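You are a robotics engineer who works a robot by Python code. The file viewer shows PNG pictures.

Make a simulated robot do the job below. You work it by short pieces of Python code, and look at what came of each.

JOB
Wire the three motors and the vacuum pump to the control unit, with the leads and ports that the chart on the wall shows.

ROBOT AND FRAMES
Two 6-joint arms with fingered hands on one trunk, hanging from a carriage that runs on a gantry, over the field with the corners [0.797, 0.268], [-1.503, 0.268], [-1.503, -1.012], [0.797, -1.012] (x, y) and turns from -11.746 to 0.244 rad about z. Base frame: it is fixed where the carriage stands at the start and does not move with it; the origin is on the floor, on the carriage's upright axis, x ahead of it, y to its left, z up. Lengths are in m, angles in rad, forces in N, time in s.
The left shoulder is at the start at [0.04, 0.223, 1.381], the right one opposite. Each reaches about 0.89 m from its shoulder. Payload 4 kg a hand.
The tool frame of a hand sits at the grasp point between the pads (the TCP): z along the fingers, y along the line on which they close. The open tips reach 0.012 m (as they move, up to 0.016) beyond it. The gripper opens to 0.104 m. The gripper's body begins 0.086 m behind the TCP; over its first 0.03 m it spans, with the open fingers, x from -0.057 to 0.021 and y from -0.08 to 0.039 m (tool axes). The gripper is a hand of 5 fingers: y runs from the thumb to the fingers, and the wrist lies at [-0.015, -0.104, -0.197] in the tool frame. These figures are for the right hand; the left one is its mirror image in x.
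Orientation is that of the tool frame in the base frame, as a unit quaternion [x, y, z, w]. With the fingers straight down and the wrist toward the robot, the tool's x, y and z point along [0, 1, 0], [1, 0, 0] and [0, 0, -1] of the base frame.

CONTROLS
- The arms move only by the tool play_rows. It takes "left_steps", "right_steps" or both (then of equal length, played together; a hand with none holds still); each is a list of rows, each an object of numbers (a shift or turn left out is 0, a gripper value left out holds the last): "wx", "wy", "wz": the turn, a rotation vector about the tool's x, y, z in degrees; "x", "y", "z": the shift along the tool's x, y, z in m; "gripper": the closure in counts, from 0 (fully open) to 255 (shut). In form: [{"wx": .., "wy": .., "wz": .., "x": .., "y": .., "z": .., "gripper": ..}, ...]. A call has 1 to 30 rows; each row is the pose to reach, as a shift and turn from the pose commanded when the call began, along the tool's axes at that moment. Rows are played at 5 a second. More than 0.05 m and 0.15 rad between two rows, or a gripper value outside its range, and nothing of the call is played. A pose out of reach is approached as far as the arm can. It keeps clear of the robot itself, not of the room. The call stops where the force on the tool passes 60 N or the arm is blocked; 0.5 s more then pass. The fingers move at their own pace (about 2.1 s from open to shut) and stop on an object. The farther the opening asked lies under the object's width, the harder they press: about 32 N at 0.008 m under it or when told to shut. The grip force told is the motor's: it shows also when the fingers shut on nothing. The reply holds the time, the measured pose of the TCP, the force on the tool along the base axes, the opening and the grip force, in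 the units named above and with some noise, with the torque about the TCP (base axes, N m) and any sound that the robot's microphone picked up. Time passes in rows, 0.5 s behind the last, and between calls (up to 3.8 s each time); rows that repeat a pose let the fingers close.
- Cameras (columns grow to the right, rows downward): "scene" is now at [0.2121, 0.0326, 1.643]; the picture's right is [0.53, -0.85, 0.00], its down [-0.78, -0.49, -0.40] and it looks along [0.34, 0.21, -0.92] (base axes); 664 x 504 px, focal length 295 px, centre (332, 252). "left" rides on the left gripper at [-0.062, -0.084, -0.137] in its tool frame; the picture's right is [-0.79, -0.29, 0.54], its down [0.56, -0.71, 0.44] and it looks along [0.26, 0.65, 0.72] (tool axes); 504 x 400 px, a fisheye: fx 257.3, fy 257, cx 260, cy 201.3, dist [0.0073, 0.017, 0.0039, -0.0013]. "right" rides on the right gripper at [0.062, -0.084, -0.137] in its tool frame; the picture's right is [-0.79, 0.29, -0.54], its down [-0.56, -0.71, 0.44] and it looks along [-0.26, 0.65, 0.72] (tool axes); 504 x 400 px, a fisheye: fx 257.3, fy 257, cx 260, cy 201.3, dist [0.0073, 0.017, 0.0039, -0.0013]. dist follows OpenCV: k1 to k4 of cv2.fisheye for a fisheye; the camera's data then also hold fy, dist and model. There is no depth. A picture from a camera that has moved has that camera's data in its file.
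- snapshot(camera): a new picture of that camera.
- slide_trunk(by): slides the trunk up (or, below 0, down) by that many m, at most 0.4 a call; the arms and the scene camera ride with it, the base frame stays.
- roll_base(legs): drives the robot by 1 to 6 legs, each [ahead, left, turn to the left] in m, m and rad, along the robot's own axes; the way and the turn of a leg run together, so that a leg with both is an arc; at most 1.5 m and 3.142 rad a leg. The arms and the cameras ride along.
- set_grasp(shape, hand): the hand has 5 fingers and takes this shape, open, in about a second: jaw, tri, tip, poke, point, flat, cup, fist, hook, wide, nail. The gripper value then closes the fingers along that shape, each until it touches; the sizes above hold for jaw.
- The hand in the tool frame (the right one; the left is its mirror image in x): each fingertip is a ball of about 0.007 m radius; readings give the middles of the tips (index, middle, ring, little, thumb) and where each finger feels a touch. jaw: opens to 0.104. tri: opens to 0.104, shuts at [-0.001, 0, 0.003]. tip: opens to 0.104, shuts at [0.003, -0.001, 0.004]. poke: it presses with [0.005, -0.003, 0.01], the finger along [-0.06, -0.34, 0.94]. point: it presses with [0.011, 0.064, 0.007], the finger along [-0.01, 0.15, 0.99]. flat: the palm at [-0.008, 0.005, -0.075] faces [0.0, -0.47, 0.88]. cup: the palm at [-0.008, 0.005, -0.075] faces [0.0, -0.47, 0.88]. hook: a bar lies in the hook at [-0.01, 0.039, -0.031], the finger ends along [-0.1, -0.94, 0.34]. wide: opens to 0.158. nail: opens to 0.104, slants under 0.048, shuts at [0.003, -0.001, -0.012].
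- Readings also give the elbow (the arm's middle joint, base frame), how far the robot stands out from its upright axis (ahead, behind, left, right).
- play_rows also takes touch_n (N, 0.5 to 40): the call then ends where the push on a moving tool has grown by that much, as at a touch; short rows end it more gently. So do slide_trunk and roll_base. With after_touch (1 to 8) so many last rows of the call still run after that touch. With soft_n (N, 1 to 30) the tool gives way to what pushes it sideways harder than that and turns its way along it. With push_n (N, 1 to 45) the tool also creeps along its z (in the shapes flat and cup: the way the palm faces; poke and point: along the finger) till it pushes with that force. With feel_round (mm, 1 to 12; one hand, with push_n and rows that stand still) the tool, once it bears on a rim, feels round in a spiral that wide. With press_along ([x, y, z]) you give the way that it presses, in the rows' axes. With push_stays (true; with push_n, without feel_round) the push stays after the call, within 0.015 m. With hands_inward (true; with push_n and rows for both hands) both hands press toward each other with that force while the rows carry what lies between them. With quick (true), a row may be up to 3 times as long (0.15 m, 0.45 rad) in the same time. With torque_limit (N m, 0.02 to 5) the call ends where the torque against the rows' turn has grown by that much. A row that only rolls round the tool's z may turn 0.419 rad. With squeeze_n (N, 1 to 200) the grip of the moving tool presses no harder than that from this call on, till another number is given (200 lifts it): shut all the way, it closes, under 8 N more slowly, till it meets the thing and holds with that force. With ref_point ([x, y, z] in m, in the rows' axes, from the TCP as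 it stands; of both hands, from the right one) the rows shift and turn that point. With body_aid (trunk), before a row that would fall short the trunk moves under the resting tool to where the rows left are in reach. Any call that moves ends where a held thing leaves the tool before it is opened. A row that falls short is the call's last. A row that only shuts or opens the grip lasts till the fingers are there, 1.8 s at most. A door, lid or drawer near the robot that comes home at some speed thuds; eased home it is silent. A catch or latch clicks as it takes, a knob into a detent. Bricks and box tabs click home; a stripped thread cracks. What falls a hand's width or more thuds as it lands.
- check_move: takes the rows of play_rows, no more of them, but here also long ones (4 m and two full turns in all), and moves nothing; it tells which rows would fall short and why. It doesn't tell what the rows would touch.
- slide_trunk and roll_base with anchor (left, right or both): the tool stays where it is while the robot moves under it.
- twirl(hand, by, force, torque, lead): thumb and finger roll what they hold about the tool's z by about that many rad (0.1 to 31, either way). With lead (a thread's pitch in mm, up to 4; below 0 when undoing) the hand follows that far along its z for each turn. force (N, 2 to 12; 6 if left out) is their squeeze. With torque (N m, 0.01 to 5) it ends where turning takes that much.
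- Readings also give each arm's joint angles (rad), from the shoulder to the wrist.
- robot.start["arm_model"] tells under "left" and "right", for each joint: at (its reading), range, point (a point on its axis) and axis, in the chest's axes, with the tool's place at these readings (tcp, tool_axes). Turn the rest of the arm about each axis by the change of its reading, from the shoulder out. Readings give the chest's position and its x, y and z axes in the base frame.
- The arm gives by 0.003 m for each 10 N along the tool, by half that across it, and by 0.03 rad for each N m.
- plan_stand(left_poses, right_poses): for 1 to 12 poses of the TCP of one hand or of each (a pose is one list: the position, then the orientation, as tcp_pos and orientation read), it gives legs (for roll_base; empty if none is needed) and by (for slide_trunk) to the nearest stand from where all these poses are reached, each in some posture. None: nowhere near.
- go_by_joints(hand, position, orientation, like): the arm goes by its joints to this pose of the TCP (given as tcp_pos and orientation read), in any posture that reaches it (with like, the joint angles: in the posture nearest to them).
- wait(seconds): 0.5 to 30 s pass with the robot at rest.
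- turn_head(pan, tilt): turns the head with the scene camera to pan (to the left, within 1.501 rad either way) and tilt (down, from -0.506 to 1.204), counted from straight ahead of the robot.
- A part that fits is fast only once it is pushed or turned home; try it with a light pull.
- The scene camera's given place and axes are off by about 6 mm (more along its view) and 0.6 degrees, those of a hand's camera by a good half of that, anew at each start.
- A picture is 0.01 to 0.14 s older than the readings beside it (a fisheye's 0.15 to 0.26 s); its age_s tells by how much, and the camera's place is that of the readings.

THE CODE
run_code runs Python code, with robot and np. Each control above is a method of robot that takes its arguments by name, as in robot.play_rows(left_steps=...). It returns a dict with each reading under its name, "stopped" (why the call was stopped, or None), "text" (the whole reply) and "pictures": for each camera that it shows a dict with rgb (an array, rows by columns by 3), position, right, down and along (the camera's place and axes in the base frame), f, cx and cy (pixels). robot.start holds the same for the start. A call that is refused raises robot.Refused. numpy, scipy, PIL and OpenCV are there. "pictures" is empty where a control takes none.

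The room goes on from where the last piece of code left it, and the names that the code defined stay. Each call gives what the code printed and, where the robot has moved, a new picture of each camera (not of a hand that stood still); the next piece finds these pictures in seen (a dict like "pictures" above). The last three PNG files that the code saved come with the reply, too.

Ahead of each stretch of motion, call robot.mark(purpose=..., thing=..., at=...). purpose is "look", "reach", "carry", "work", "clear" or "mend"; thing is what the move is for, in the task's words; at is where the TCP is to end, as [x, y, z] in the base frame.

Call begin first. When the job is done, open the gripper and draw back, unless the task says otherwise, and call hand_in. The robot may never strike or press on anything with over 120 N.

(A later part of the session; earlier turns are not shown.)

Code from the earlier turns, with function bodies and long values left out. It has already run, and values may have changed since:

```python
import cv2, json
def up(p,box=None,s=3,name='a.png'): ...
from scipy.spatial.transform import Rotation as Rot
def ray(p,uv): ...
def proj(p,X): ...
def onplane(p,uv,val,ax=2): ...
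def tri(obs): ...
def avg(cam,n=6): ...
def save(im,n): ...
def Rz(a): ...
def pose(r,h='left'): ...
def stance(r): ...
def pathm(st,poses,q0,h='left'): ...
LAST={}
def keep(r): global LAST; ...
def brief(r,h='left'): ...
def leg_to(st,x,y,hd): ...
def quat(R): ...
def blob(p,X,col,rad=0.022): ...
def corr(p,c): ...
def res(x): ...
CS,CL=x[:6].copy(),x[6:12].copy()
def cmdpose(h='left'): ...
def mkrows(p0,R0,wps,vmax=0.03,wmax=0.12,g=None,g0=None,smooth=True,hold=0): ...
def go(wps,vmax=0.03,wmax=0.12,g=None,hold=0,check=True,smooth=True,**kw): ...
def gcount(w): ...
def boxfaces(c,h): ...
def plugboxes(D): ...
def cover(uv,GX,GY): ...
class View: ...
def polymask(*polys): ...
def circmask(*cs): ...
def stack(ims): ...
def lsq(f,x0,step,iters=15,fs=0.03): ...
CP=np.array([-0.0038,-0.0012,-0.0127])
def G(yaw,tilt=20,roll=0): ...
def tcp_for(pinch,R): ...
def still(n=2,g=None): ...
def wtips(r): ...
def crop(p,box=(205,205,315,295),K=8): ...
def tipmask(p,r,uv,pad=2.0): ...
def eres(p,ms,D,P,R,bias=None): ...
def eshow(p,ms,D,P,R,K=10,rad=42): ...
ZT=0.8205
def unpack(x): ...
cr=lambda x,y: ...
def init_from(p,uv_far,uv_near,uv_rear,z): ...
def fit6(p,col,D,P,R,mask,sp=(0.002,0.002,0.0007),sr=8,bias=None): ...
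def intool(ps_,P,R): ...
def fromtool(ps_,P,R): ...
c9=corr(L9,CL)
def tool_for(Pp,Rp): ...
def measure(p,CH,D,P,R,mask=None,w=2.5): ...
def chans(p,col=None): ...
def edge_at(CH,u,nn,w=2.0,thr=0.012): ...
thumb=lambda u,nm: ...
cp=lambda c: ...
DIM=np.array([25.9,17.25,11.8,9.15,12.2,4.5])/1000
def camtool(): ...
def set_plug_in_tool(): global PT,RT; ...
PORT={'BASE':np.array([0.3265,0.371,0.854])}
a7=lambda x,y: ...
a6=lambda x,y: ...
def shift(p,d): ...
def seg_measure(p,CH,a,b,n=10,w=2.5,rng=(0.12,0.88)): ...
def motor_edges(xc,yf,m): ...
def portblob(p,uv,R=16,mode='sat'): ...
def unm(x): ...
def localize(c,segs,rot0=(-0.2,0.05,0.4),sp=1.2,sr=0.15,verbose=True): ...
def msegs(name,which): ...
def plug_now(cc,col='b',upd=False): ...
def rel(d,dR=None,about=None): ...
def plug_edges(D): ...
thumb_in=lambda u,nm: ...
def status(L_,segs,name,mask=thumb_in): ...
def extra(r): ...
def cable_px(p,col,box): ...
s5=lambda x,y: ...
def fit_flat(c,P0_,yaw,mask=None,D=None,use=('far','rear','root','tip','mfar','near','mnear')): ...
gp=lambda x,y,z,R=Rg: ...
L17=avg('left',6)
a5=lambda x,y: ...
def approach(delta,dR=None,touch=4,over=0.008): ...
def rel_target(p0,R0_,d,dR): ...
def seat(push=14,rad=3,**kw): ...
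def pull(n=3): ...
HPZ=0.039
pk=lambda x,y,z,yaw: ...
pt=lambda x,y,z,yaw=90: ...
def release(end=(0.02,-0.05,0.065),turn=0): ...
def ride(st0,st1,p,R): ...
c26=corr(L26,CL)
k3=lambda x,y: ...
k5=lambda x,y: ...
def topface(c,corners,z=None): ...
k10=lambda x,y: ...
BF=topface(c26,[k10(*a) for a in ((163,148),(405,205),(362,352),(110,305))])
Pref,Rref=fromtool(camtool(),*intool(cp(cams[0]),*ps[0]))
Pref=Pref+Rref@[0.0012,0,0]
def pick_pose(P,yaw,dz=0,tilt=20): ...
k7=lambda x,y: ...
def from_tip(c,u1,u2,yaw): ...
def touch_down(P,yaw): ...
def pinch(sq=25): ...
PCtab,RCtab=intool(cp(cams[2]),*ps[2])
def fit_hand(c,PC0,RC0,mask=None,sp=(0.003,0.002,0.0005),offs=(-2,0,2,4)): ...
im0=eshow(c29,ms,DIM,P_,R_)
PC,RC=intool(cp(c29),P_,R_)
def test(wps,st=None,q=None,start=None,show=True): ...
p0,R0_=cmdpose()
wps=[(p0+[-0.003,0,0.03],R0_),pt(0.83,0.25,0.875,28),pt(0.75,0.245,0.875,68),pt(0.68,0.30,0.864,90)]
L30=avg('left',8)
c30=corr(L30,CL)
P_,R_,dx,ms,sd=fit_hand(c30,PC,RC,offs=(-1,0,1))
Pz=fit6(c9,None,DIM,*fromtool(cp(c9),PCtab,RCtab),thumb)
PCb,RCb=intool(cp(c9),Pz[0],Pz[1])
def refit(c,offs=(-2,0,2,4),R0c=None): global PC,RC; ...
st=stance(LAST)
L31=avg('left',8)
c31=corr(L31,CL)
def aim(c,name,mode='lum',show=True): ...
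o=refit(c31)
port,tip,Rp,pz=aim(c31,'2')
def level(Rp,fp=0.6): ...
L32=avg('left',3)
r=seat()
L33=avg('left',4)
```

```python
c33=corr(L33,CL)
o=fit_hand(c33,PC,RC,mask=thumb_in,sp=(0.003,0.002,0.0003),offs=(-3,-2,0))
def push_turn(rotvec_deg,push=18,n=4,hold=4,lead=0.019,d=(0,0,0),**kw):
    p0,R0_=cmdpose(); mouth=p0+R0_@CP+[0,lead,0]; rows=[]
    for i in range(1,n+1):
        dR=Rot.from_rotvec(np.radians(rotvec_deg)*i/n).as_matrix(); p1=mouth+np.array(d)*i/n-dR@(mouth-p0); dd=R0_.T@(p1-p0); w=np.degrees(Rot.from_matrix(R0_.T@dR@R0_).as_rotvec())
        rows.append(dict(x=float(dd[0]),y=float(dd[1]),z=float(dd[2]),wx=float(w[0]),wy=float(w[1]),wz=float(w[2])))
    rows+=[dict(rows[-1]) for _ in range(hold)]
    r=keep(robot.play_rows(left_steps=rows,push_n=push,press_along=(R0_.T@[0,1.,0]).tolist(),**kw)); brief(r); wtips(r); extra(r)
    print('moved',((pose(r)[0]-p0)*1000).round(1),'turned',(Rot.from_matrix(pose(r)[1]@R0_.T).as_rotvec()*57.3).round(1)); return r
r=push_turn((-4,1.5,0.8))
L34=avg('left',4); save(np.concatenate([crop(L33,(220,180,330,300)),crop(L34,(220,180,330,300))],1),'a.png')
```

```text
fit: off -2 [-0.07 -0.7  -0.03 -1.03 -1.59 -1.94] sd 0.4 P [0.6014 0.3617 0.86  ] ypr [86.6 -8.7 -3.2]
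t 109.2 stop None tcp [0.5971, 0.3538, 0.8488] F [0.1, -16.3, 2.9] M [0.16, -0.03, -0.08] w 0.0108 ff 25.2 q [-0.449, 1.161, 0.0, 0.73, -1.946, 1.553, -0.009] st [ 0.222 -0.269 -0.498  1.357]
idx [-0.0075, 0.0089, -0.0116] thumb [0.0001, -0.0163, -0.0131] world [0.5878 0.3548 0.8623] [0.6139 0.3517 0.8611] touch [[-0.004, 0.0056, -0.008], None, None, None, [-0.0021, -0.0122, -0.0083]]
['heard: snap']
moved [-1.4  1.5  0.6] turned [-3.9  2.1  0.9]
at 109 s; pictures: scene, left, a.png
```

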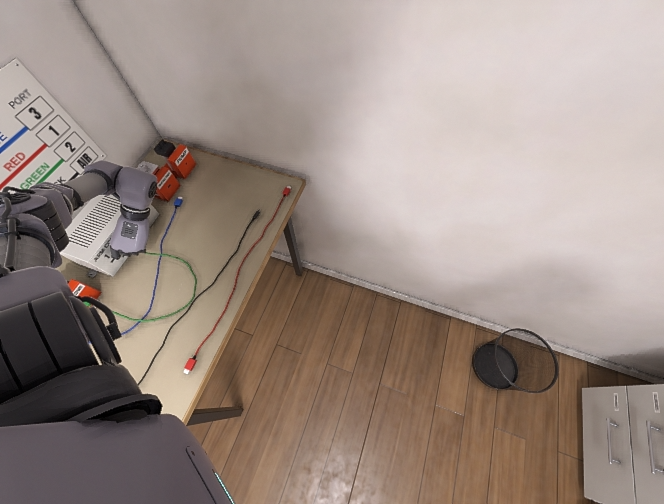

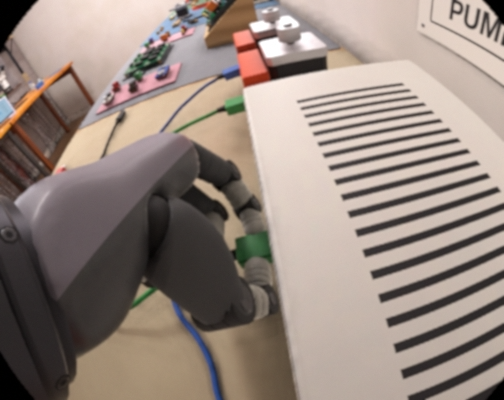

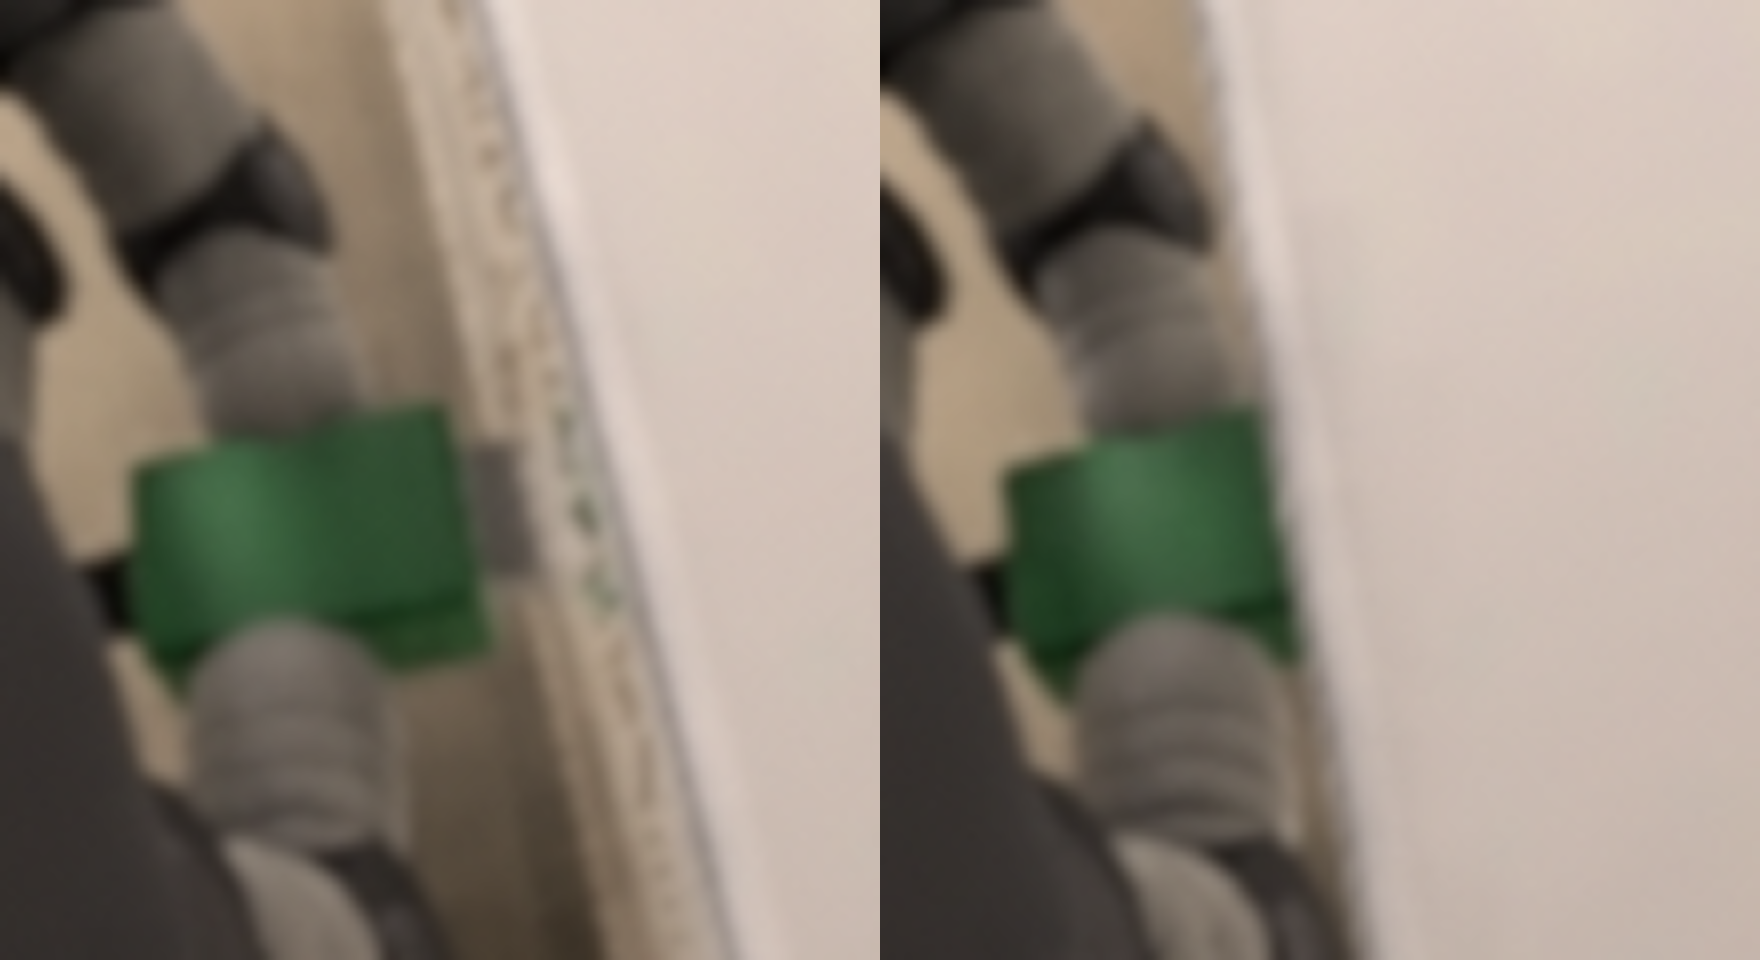

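```python
r=pull()
assert r['left_ft_force'][1]>1.5
r=release((0.04,-0.05,0.04),-10)
L35=avg('left',6); c35=corr(L35,CL); up(L35,(230,100,450,330),6,'a.png')
```

```text
t 110.2 stop None tcp [0.5979, 0.3523, 0.8496] F [2.8, 6.0, -2.0] M [-0.11, 0.09, -0.09] w 0.0101 ff 24.7 q [-0.478, 1.168, 0.0, 0.771, -1.925, 1.548, 0.019] st [ 0.222 -0.265 -0.498  1.359]
[]
moved [ 0.8 -1.5  0.8]
t 114.0 stop None tcp [0.6367, 0.3008, 0.8895] F [-0.3, 0.0, 0.4] M [0.0, -0.02, 0.03] w 0.0327 ff 0.0 q [-0.597, 1.311, 0.0, 1.073, -1.845, 1.571, 0.145] st [ 0.223 -0.266 -0.498  1.359]
[]
at 114 s; pictures: scene, left, a.png
```

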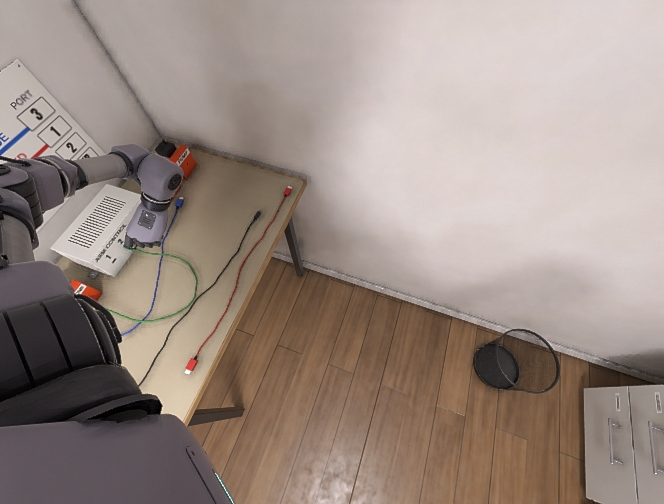

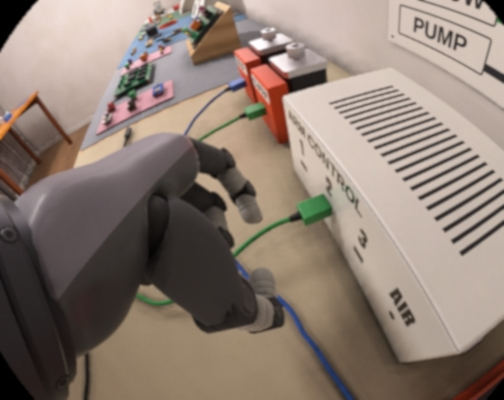

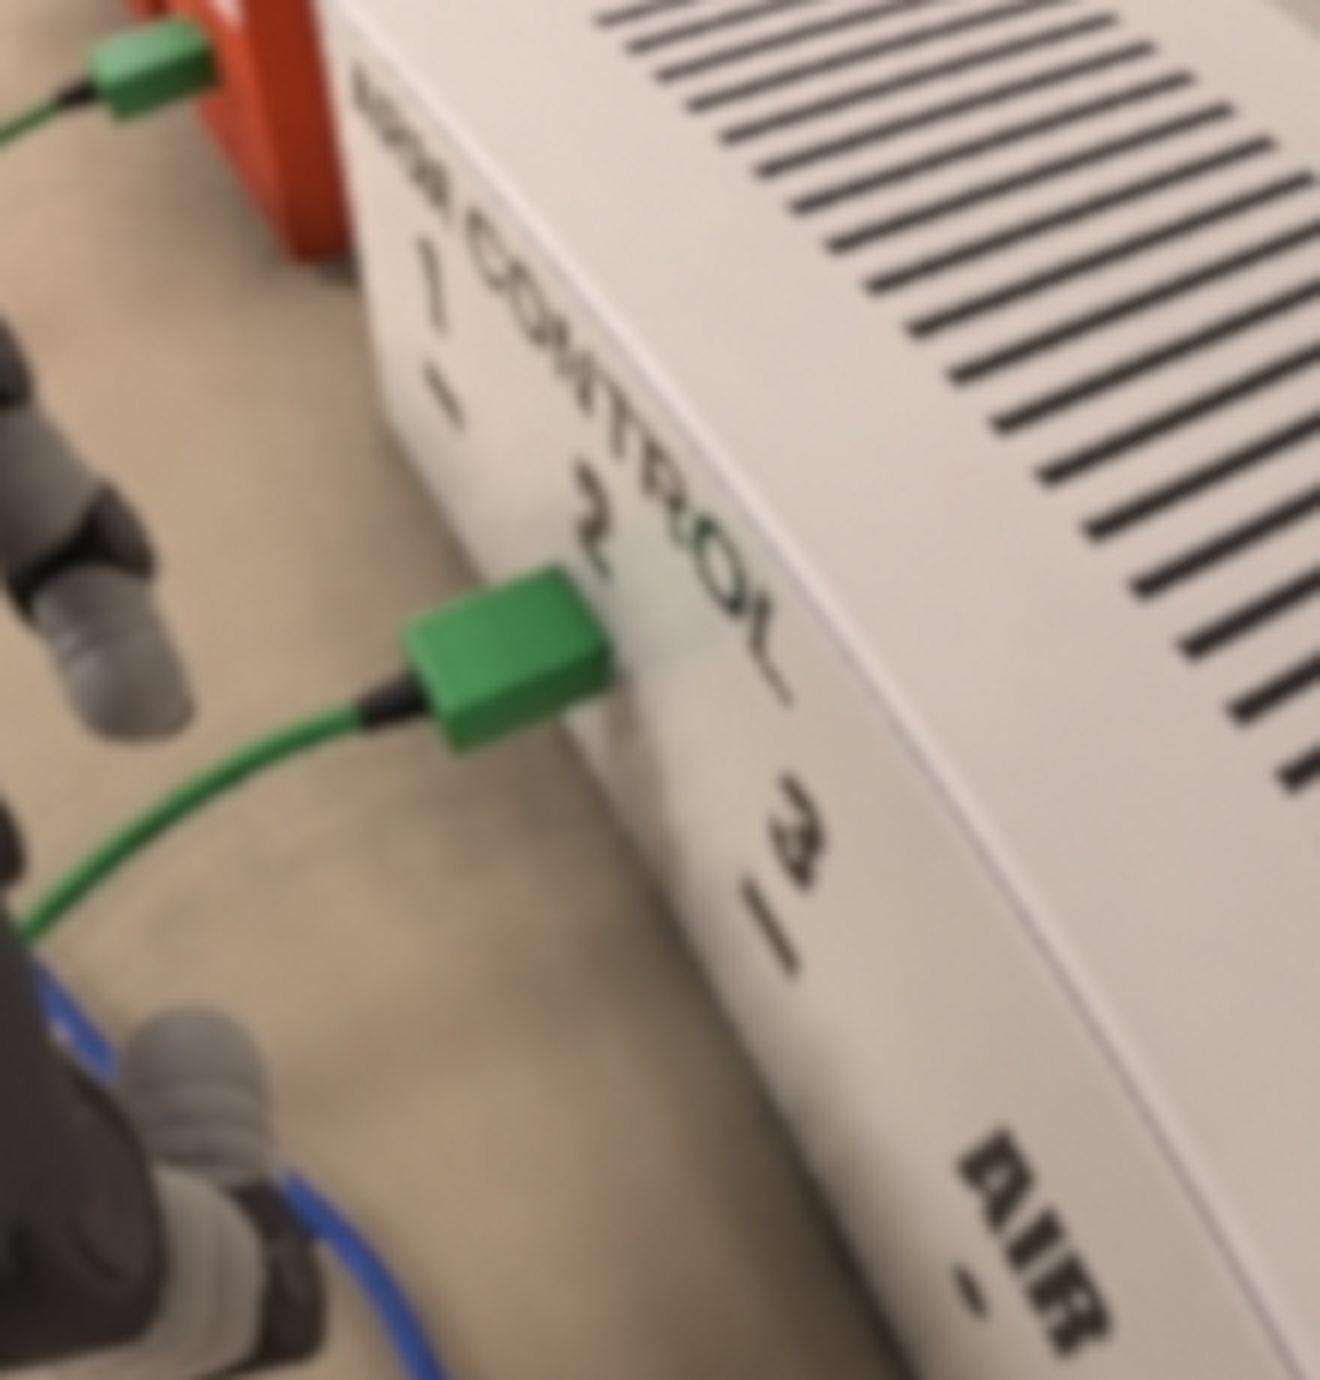

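```python
k6=lambda x,y:np.array([(x+.5)/6-.5+230,(y+.5)/6-.5+100])
zc=ZT+0.0382
print('face',[onplane(c35,portblob(c35,k6(*u),12,'lum')[0],zc) for u in ((444,398),(770,925))],'plug front',onplane(c35,k6(556,565),zc+0.0059),onplane(c35,k6(610,637),zc+0.0059),'rear',onplane(c35,k6(402,630),zc+0.0059),onplane(c35,k6(455,712),zc+0.0059))
print('unit top corner',tri([(c26,k3(891,313)),(c30,np.array([(1128+.5)/4-.5+200,(856+.5)/4-.5+60]))]))
a5=lambda x,y:np.array([(x+.5)/5-.5+120,(y+.5)/5-.5+150])
fake=dict(L17); ct=camtool(); fake['position']=ct[0]; fake['right'],fake['down'],fake['along']=ct[1].T
tipi=np.array([-0.008,0.0218,-0.0123]); du=proj(fake,tipi)-a5(665,325); print('tip px offset',du)
def on_ray_dist(uv,prev,L):
    d=ray(fake,uv+du); o=fake['position']-prev; b=o@d; disc=b*b-(o@o-L*L)
    return fake['position']+d*(-b-np.sqrt(max(disc,0))),disc>0
for L1 in (0.018,0.020,0.022):
    dip,ok=on_ray_dist(a5(625,215),tipi,L1); pip,ok2=on_ray_dist(a5(520,85),dip,0.0315); print(L1,dip,pip,ok,ok2)
print('by plane',onplane(fake,a5(625,215)+du,-0.009,0),onplane(fake,a5(520,85)+du,-0.0095,0), 'middle PIP',onplane(fake,a5(475,270)+du,0.0097,0),'DIP',onplane(fake,a5(520,440)+du,0.0097,0))
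print('blue far now',onplane(corr(avg('scene',3),CS),blob(avg('scene',3),(0.798,0.334,0.829),'b'),0.829))
```

```text
face [array([0.5471, 0.3674, 0.8587]), array([0.6538, 0.3673, 0.8587])] plug front [0.5923 0.3659 0.8646] [0.6071 0.367  0.8646] rear [0.5929 0.3413 0.8646] [0.6088 0.3425 0.8646]
unit top corner (array([0.7372, 0.3748, 0.9166]), [0.27, 0.62])
tip px offset [0.5341 0.4287]
0.018 [-0.0148  0.0272 -0.028 ] [-0.0215  0.022  -0.0584] True True
0.02 [-0.0158  0.0248 -0.0304] [-0.0227  0.019  -0.0607] True True
0.022 [-0.0167  0.0228 -0.0325] [-0.0236  0.0165 -0.0626] True True
by plane [-0.009   0.041  -0.0142] [-0.0095  0.0538 -0.0342] middle PIP [ 0.0097  0.0374 -0.0267] DIP [ 0.0097  0.0082 -0.0265]
blue far now [0.7955 0.3329 0.829 ]
at 114 s; pictures: none, as the robot has not moved
```

```python
FING={'idx':[(-0.008,0.02,-0.012,.008),(-0.010,0.038,-0.016,.0095),(-0.010,0.052,-0.038,.011),(-0.011,0.03,-0.085,.014)],
      'mid':[(0.01,0.008,-0.027,.009),(0.01,0.037,-0.03,.011),(0.01,0.03,-0.085,.014)],
      'ring':[(0.028,0.005,-0.035,.009),(0.03,0.034,-0.036,.011),(0.031,0.026,-0.088,.014)],
      'lit':[(0.045,0.0,-0.042,.009),(0.049,0.024,-0.042,.011),(0.05,0.02,-0.093,.014)],
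      'thumb':[(0,-0.023,-0.013,.008),(0,-0.042,-0.022,.011),(0,-0.05,-0.06,.016),(0,-0.045,-0.1,.02)],
      'cam':[(-0.062,-0.084,-0.137,.025),(-0.03,-0.09,-0.16,.02)],'wrist':[(0.015,-0.104,-0.197,.055),(0.015,-0.05,-0.125,.04),(0.015,0.0,-0.1,.035)]}
BOX={'unit':((0.511,0.369,0.8),(0.74,0.52,0.922)),'sh':((0.792,0.369,0.8),(0.865,0.393,0.905)),'shm':((0.80,0.395,0.8),(0.857,0.45,0.935)),'pump':((0.895,0.369,0.8),(0.967,0.393,0.905)),'pm':((0.905,0.395,0.8),(0.957,0.45,0.95)),'wall':((1.03,-2,0),(2,2,3))}
def clear(p,R):
    out={}
    for fn,ch in FING.items():
        ch=np.array(ch); pts=np.concatenate([ch[i]+(ch[i+1]-ch[i])*np.linspace(0,1,6)[:,None] for i in range(len(ch)-1)]); W=p+pts[:,:3]@R.T
        for bn,(lo,hi) in BOX.items():
            d=np.linalg.norm(np.maximum(np.maximum(np.array(lo)-W,W-np.array(hi)),0),axis=1)-pts[:,3]; out[fn,bn]=d.min()
    return sorted(((round(v*1000,1),k) for k,v in out.items()))[:3]
Pbf=(BF[0]+[-0.0015,0,0]); 
def pick2(P,yaw,dyaw,back=0.0,dz=0,side=0,tilt=20):
    R=G(yaw+dyaw,tilt); off=Rz(np.radians(yaw))@((Pref-CP)@Rref+[back,side,0]); pin=np.array([P[0]-off[0],P[1]-off[1],0.828+dz]); return tcp_for(pin,R),R
for dyaw in (0,5,10,15):
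    for back in (0,0.002): print(dyaw,back,clear(*pick2(Pbf,12,dyaw,back)))
q=np.array(LAST['left_joint angles'])
for stx in (0.223,0.26,0.29):
    print(stx,pathm((stx,-0.266,-0.498,1.359),[pick2(Pbf,12,10,0,0.03),pick2(Pbf,12,10),pt(0.74,0.28,0.87,50),pt(0.66,0.31,0.862),pt(0.651,0.368,0.86)],q)[0])
```

```text
0 0 [(np.float64(-4.6), ('idx', 'sh')), (np.float64(6.7), ('mid', 'unit')), (np.float64(8.4), ('ring', 'unit'))]
0 0.002 [(np.float64(-2.7), ('idx', 'sh')), (np.float64(6.3), ('mid', 'unit')), (np.float64(8.2), ('ring', 'unit'))]
5 0 [(np.float64(-1.6), ('idx', 'sh')), (np.float64(9.6), ('mid', 'unit')), (np.float64(12.2), ('ring', 'unit'))]
5 0.002 [(np.float64(0.4), ('idx', 'sh')), (np.float64(9.0), ('mid', 'unit')), (np.float64(12.2), ('ring', 'unit'))]
10 0 [(np.float64(1.5), ('idx', 'sh')), (np.float64(12.1), ('mid', 'unit')), (np.float64(12.8), ('idx', 'unit'))]
10 0.002 [(np.float64(3.5), ('idx', 'sh')), (np.float64(11.0), ('idx', 'unit')), (np.float64(11.3), ('mid', 'unit'))]
15 0 [(np.float64(4.7), ('idx', 'sh')), (np.float64(10.6), ('idx', 'unit')), (np.float64(14.0), ('mid', 'unit'))]
15 0.002 [(np.float64(6.6), ('idx', 'sh')), (np.float64(8.8), ('idx', 'unit')), (np.float64(13.2), ('mid', 'unit'))]
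0.223 -0.04578272665071054
0.26 0.21351239020439028
0.29 0.35472159165735717
at 114 s; pictures: none, as the robot has not moved
```

```python
robot.mark(purpose="reach",thing="blue lead, far plug",at=pick2(Pbf,12,12)[0].tolist())
st=stance(LAST); r=keep(robot.roll_base(legs=[leg_to(st,0.29,-0.275,st[2])])); brief(r)
pa,Ra=pick2(Pbf,12,12,0.001,0.022)
wps=[pk(0.765,0.285,0.885,45),(pa+[-0.002,-0.018,0.006],Ra)]
rows,poses=mkrows(*cmdpose(),wps); print(min(clear(*a)[0] for a in poses)); test(wps)
r=go(wps,g=gcount(0.029)); wtips(r)
L36=avg('left',6); c36=corr(L36,CL); up(L36,(150,90,400,330),6,'a.png')
```

```text
t 115.2 stop None tcp [0.7034, 0.2915, 0.8906] F [0.1, 0.0, 0.1] M [-0.01, 0.0, -0.06] w 0.0327 ff 0.1 q [-0.6, 1.312, 0.0, 1.075, -1.841, 1.566, 0.147] st [ 0.288 -0.276 -0.498  1.358]
(np.float64(12.5), ('idx', 'unit'))
0.46 11 11 [[-0.6, 1.32, 1.1, -1.88, 1.55, 0.11], [-0.58, 1.31, 1.19, -2.07, 1.45, -0.08], [-0.58, 1.28, 1.19, -2.27, 1.25, -0.36], [-0.57, 1.25, 1.15, -2.35, 1.14, -0.49]]
t 118.0 stop None tcp [0.794, 0.3144, 0.8408] F [-1.1, 0.5, 0.1] M [0.0, 0.02, 0.01] w 0.028 ff 0.1 q [-0.565, 1.239, 0.0, 1.143, -2.358, 1.134, -0.494] st [ 0.288 -0.276 -0.498  1.358]
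idx [-0.0081, 0.0207, -0.012] thumb [-0.001, -0.0227, -0.0119] world [0.7856 0.3344 0.8537] [0.8031 0.2941 0.8536] touch None
at 118 s; pictures: scene, right, left, a.png
```

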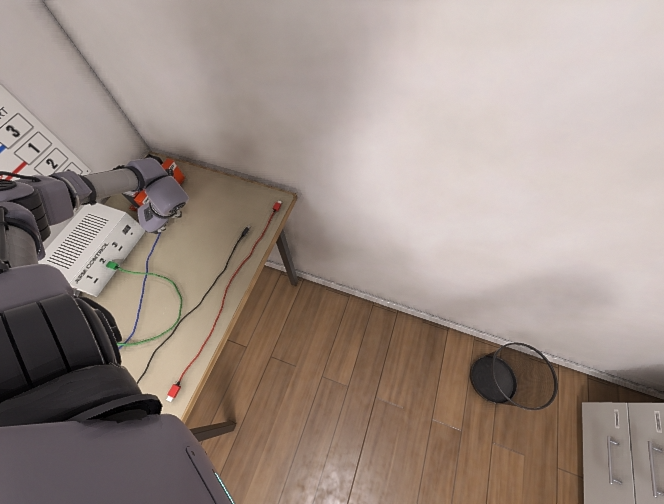

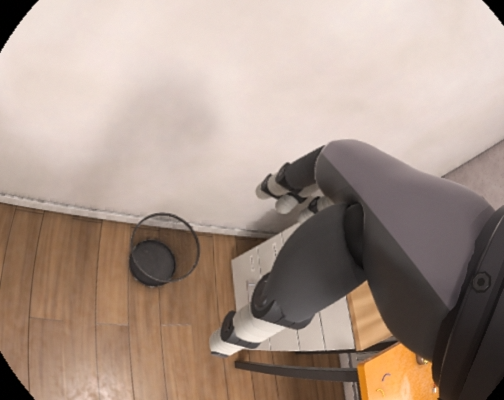

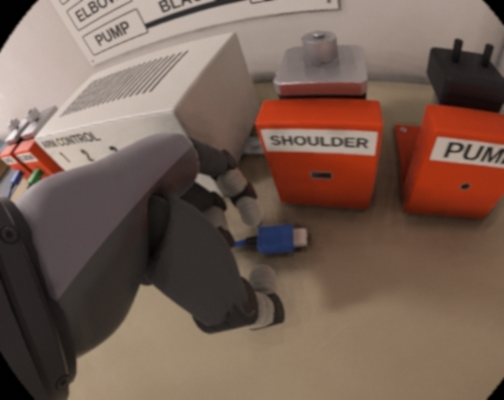

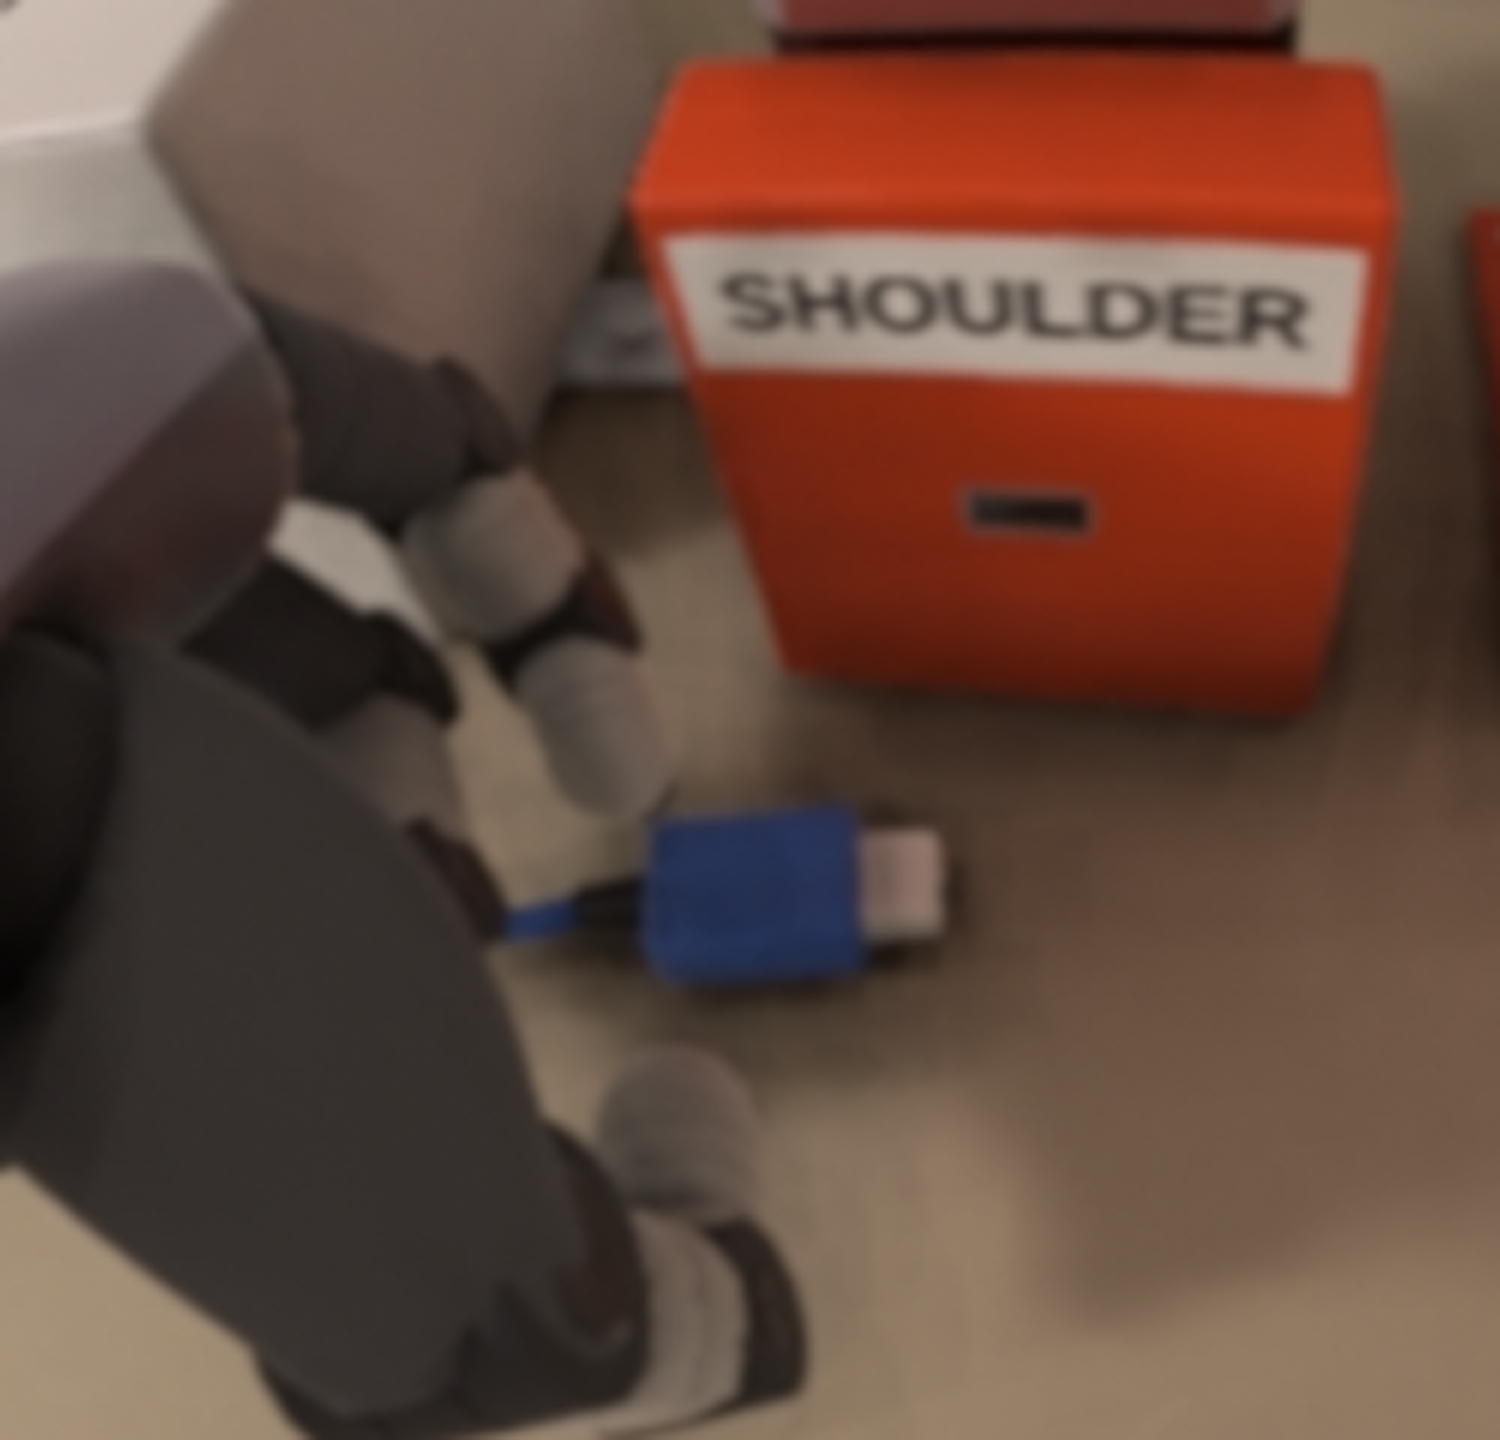

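```python
k6=lambda x,y:np.array([(x+.5)/6-.5+150,(y+.5)/6-.5+90])
B2=topface(c36,[k6(*a) for a in ((652,820),(856,803),(856,938),(643,948))]); Pt_=from_tip(c36,k6(942,830),k6(944,928),B2[1]); print(B2,Pt_,'bracket',onplane(c36,k6(783,674),ZT),onplane(c36,k6(1310,716),ZT))
Pbf=np.r_[(B2[0][:2]+Pt_[:2])/2,0.8264]; yb=B2[1]
dy=23-yb
pa,Ra=pick2(Pbf,yb,dy,0.0005,0); print(pa,clear(pa,Ra))
r=go([(pa+[-0.001,-0.002,0.020],Ra),(pa+[0,0,0.012],Ra),(pa+[0,0,-0.005],Ra)],vmax=0.004,smooth=False,touch_n=2); wtips(r)
L37=avg('left',4); up(L37,(170,120,380,330),6,'a.png')
```

```text
(array([0.8086, 0.3337, 0.8264]), 11.022133012887412, np.float64(0.025481108831773496)) [0.8093 0.3336 0.8287] bracket [0.7905 0.3678 0.8205] [0.8625 0.3673 0.8205]
[0.7958 0.3298 0.8147] [(np.float64(4.1), ('idx', 'sh')), (np.float64(11.9), ('idx', 'unit')), (np.float64(13.8), ('mid', 'unit'))]
t 120.8 stop stopped in row 11 (left hand): the force on the tool changed by as much as was asked; the commanded pose now lies on the row's line, as far along as the tool got tcp [0.7953, 0.3298, 0.8149] F [0.7, -1.1, 0.0] M [-0.02, 0.06, 0.0] w 0.0291 ff 0.0 q [-0.445, 1.138, 0.0, 1.009, -2.456, 1.1, -0.607] st [ 0.288 -0.276 -0.498  1.358]
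idx [-0.0081, 0.0207, -0.012] thumb [-0.0012, -0.0234, -0.0129] world [0.7871 0.3499 0.8278] [0.8045 0.3088 0.8287] touch None
at 121 s; pictures: scene, left, a.png
```

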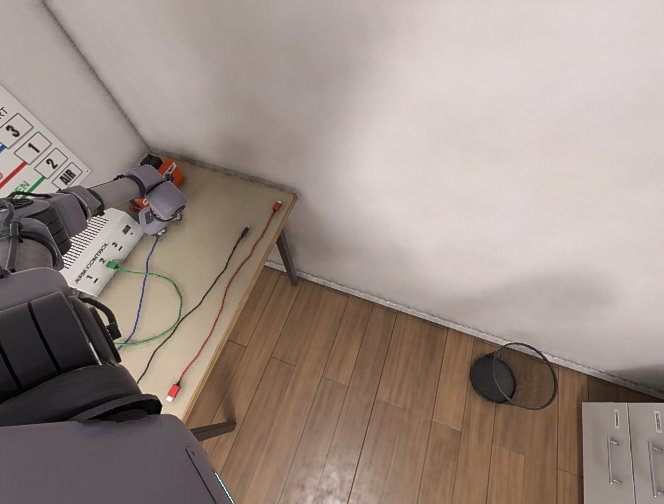

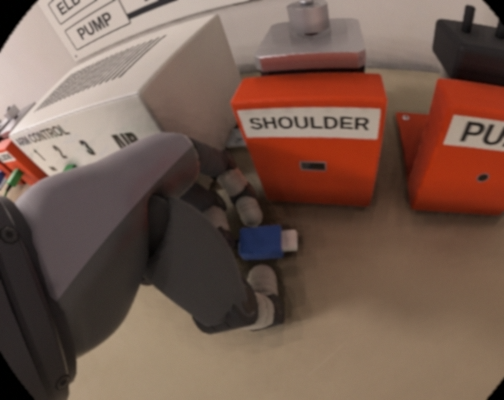

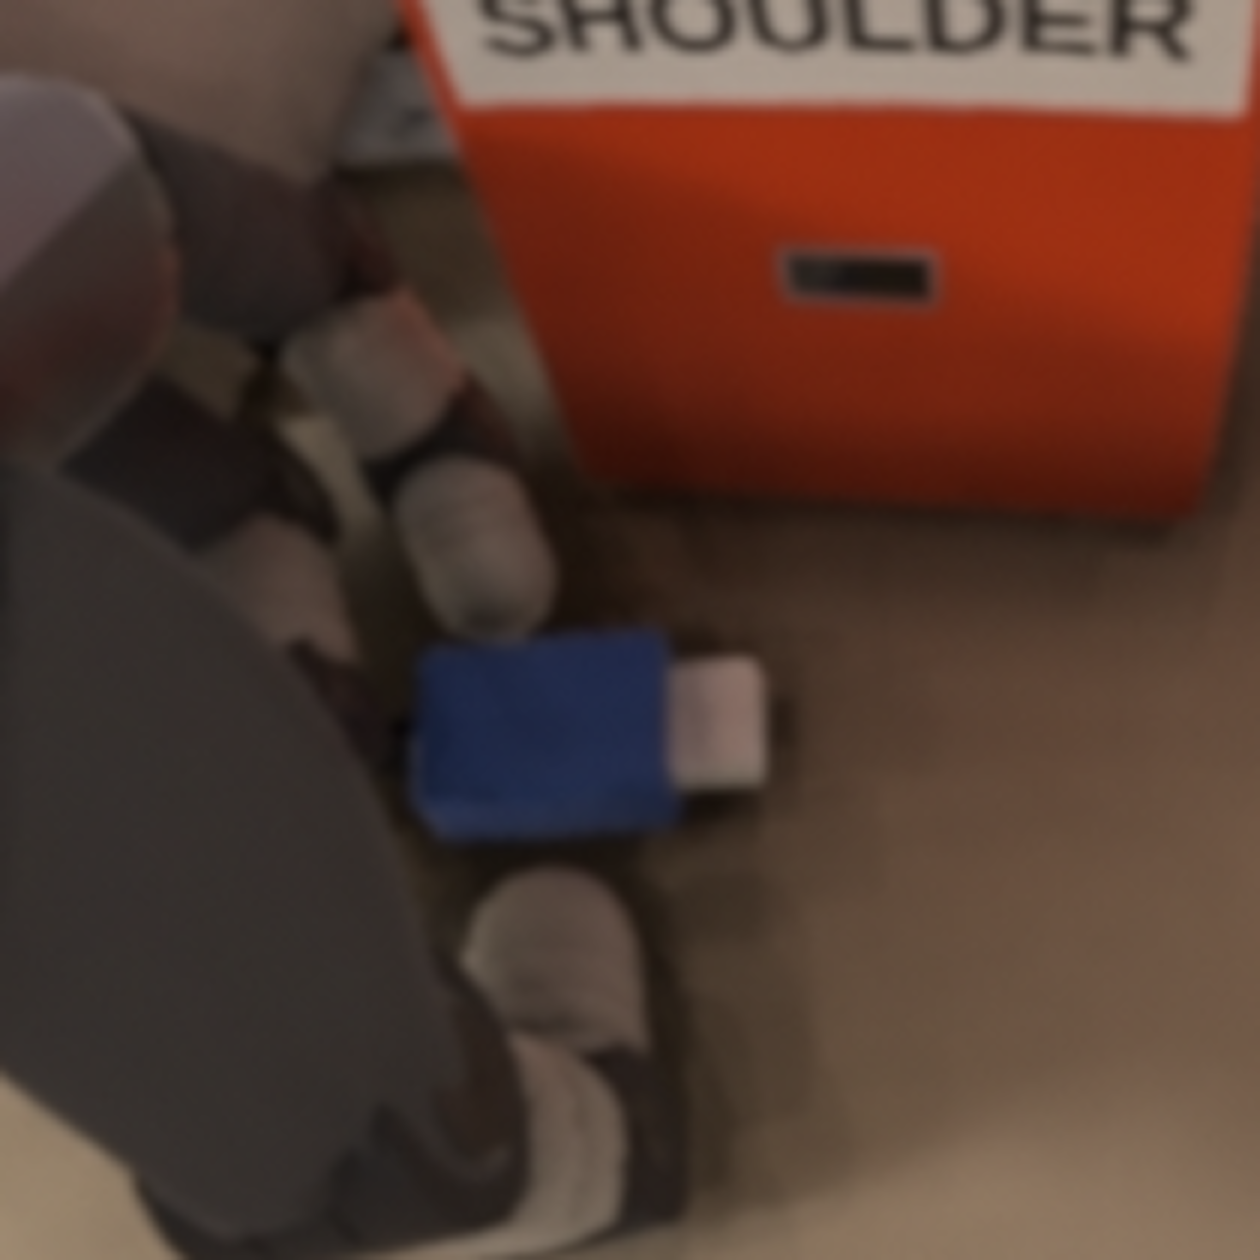

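```python
r=pinch(); L38=avg('left',8); c38=corr(L38,CL)
Rt0=RCtab@Rz(np.radians(-4))
o=fit_hand(c38,PCtab,Rt0,sp=(0.003,0.002,0.0002))
save(np.concatenate([crop(L38,(205,205,315,295),7)[:630,:770],eshow(c38,o[3],DIM,o[0],o[1])[:630]],1),'a.png')
PC,RC=intool(cp(c38),o[0],o[1]); set_plug_in_tool()
```

```text
t 122.9 stop None tcp [0.7955, 0.3301, 0.8144] F [0.7, -0.2, 2.8] M [0.0, -0.01, 0.0] w 0.0135 ff 6.4 q [-0.442, 1.134, 0.0, 1.007, -2.459, 1.1, -0.607] st [ 0.289 -0.275 -0.498  1.358]
t 123.7 stop None tcp [0.7956, 0.3297, 0.8144] F [-0.4, -1.1, 3.5] M [-0.04, 0.03, -0.03] w 0.0125 ff 24.8 q [-0.442, 1.134, 0.0, 1.009, -2.459, 1.1, -0.607] st [ 0.289 -0.276 -0.498  1.358]
idx [-0.0073, 0.0113, -0.0124] thumb [-0.0007, -0.0169, -0.0144] world [0.7915 0.3413 0.8279] [0.8005 0.3138 0.8291] touch [[-0.0028, 0.0068, -0.0062], None, None, None, [-0.0035, -0.0117, -0.0077]]
fit: off 2 [ 1.08 -1.25  1.32  3.07  0.16  0.9 ] sd 0.45 P [0.8098 0.3315 0.8283] ypr [16.8  0.1  3. ]
at 124 s; pictures: scene, left, a.png
```

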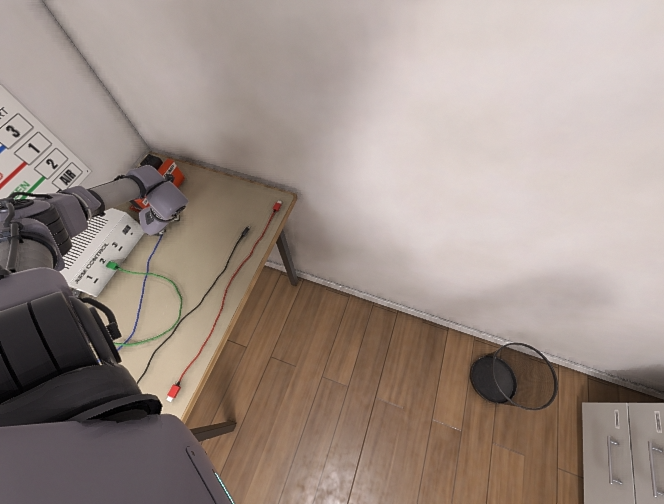

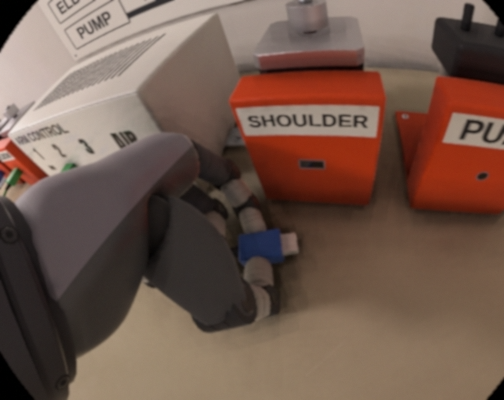

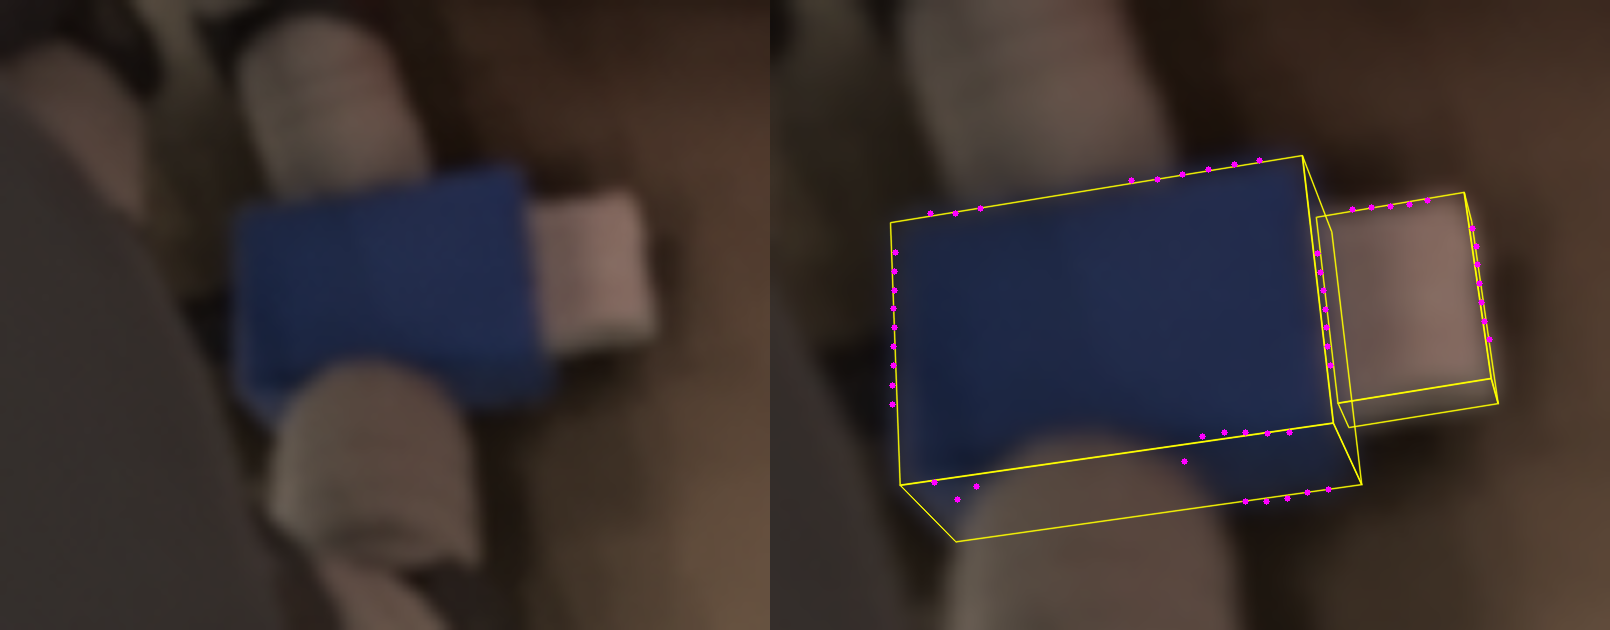

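```python
RC=RCb@Rz(np.radians(-3)); set_plug_in_tool()
robot.mark(purpose="carry",thing="blue lead to port 3",at=pt(*PORT['3'])[0].tolist())
p0,R0_=cmdpose()
wps=[(p0+[0,-0.005,0.014],R0_),(p0+[-0.002,-0.045,0.035],R0_),pt(0.75,0.265,0.875,62),pt(0.685,0.29,0.866,88),pt(0.6513,0.315,0.8595,90)]
rows,poses=mkrows(p0,R0_,wps); print(min(clear(*a)[0] for a in poses)); m,_=test(wps); test([pt(0.6513,0.369,0.8595)],start=wps[-1],q=_[-1])
assert m>0
r=go(wps,g=255,squeeze_n=25); wtips(r)
L39=avg('left',8); c39=corr(L39,CL)
o=refit(c39,R0c=RC); save(eshow(c39,o[3],DIM,o[0],o[1]),'b.png')
port,tip,Rp,pz=aim(c39,'3')
```

```text
(np.float64(9.3), ('idx', 'sh'))
0.31 17 17 [[-0.51, 1.2, 1.09, -2.4, 1.12, -0.55], [-0.52, 1.23, 1.25, -2.34, 1.35, -0.31], [-0.37, 1.16, 1.17, -2.28, 1.63, -0.08], [-0.39, 1.15, 1.01, -2.05, 1.68, 0.13], [-0.58, 1.18, 0.93, -1.81, 1.56, 0.18], [-0.58, 1.18, 0.93, -1.81, 1.56, 0.18]]
0.28 3 3 [[-0.56, 1.18, 0.86, -1.82, 1.55, 0.12], [-0.46, 1.15, 0.68, -1.9, 1.55, -0.03]]
t 127.6 stop None tcp [0.6464, 0.3011, 0.8452] F [-0.3, 0.1, 0.2] M [0.0, -0.01, -0.04] w 0.0119 ff 25.5 q [-0.581, 1.18, 0.0, 0.925, -1.805, 1.553, 0.173] st [ 0.289 -0.276 -0.498  1.358]
idx [-0.0073, 0.0113, -0.0124] thumb [-0.0002, -0.0164, -0.0135] world [0.6349 0.3009 0.8594] [0.6635 0.3004 0.8578] touch [[-0.0029, 0.0073, -0.0077], None, None, None, [-0.0042, -0.0121, -0.0093]]
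fit: off 2 [ 0.9   1.07 -0.03  0.2  -0.88  1.58] sd 0.39 P [0.6472 0.3151 0.8573] ypr [91.6 -0.5  0.2]
port px [367.4 230.2] [367.4 227.1] port [0.6495 0.3692 0.8587] tip [0.647  0.3242 0.8574] ypr [91.6 -0.5  0.2] pinch z 0.8586 0.8584
at 128 s; pictures: scene, left, b.png, a.png
```

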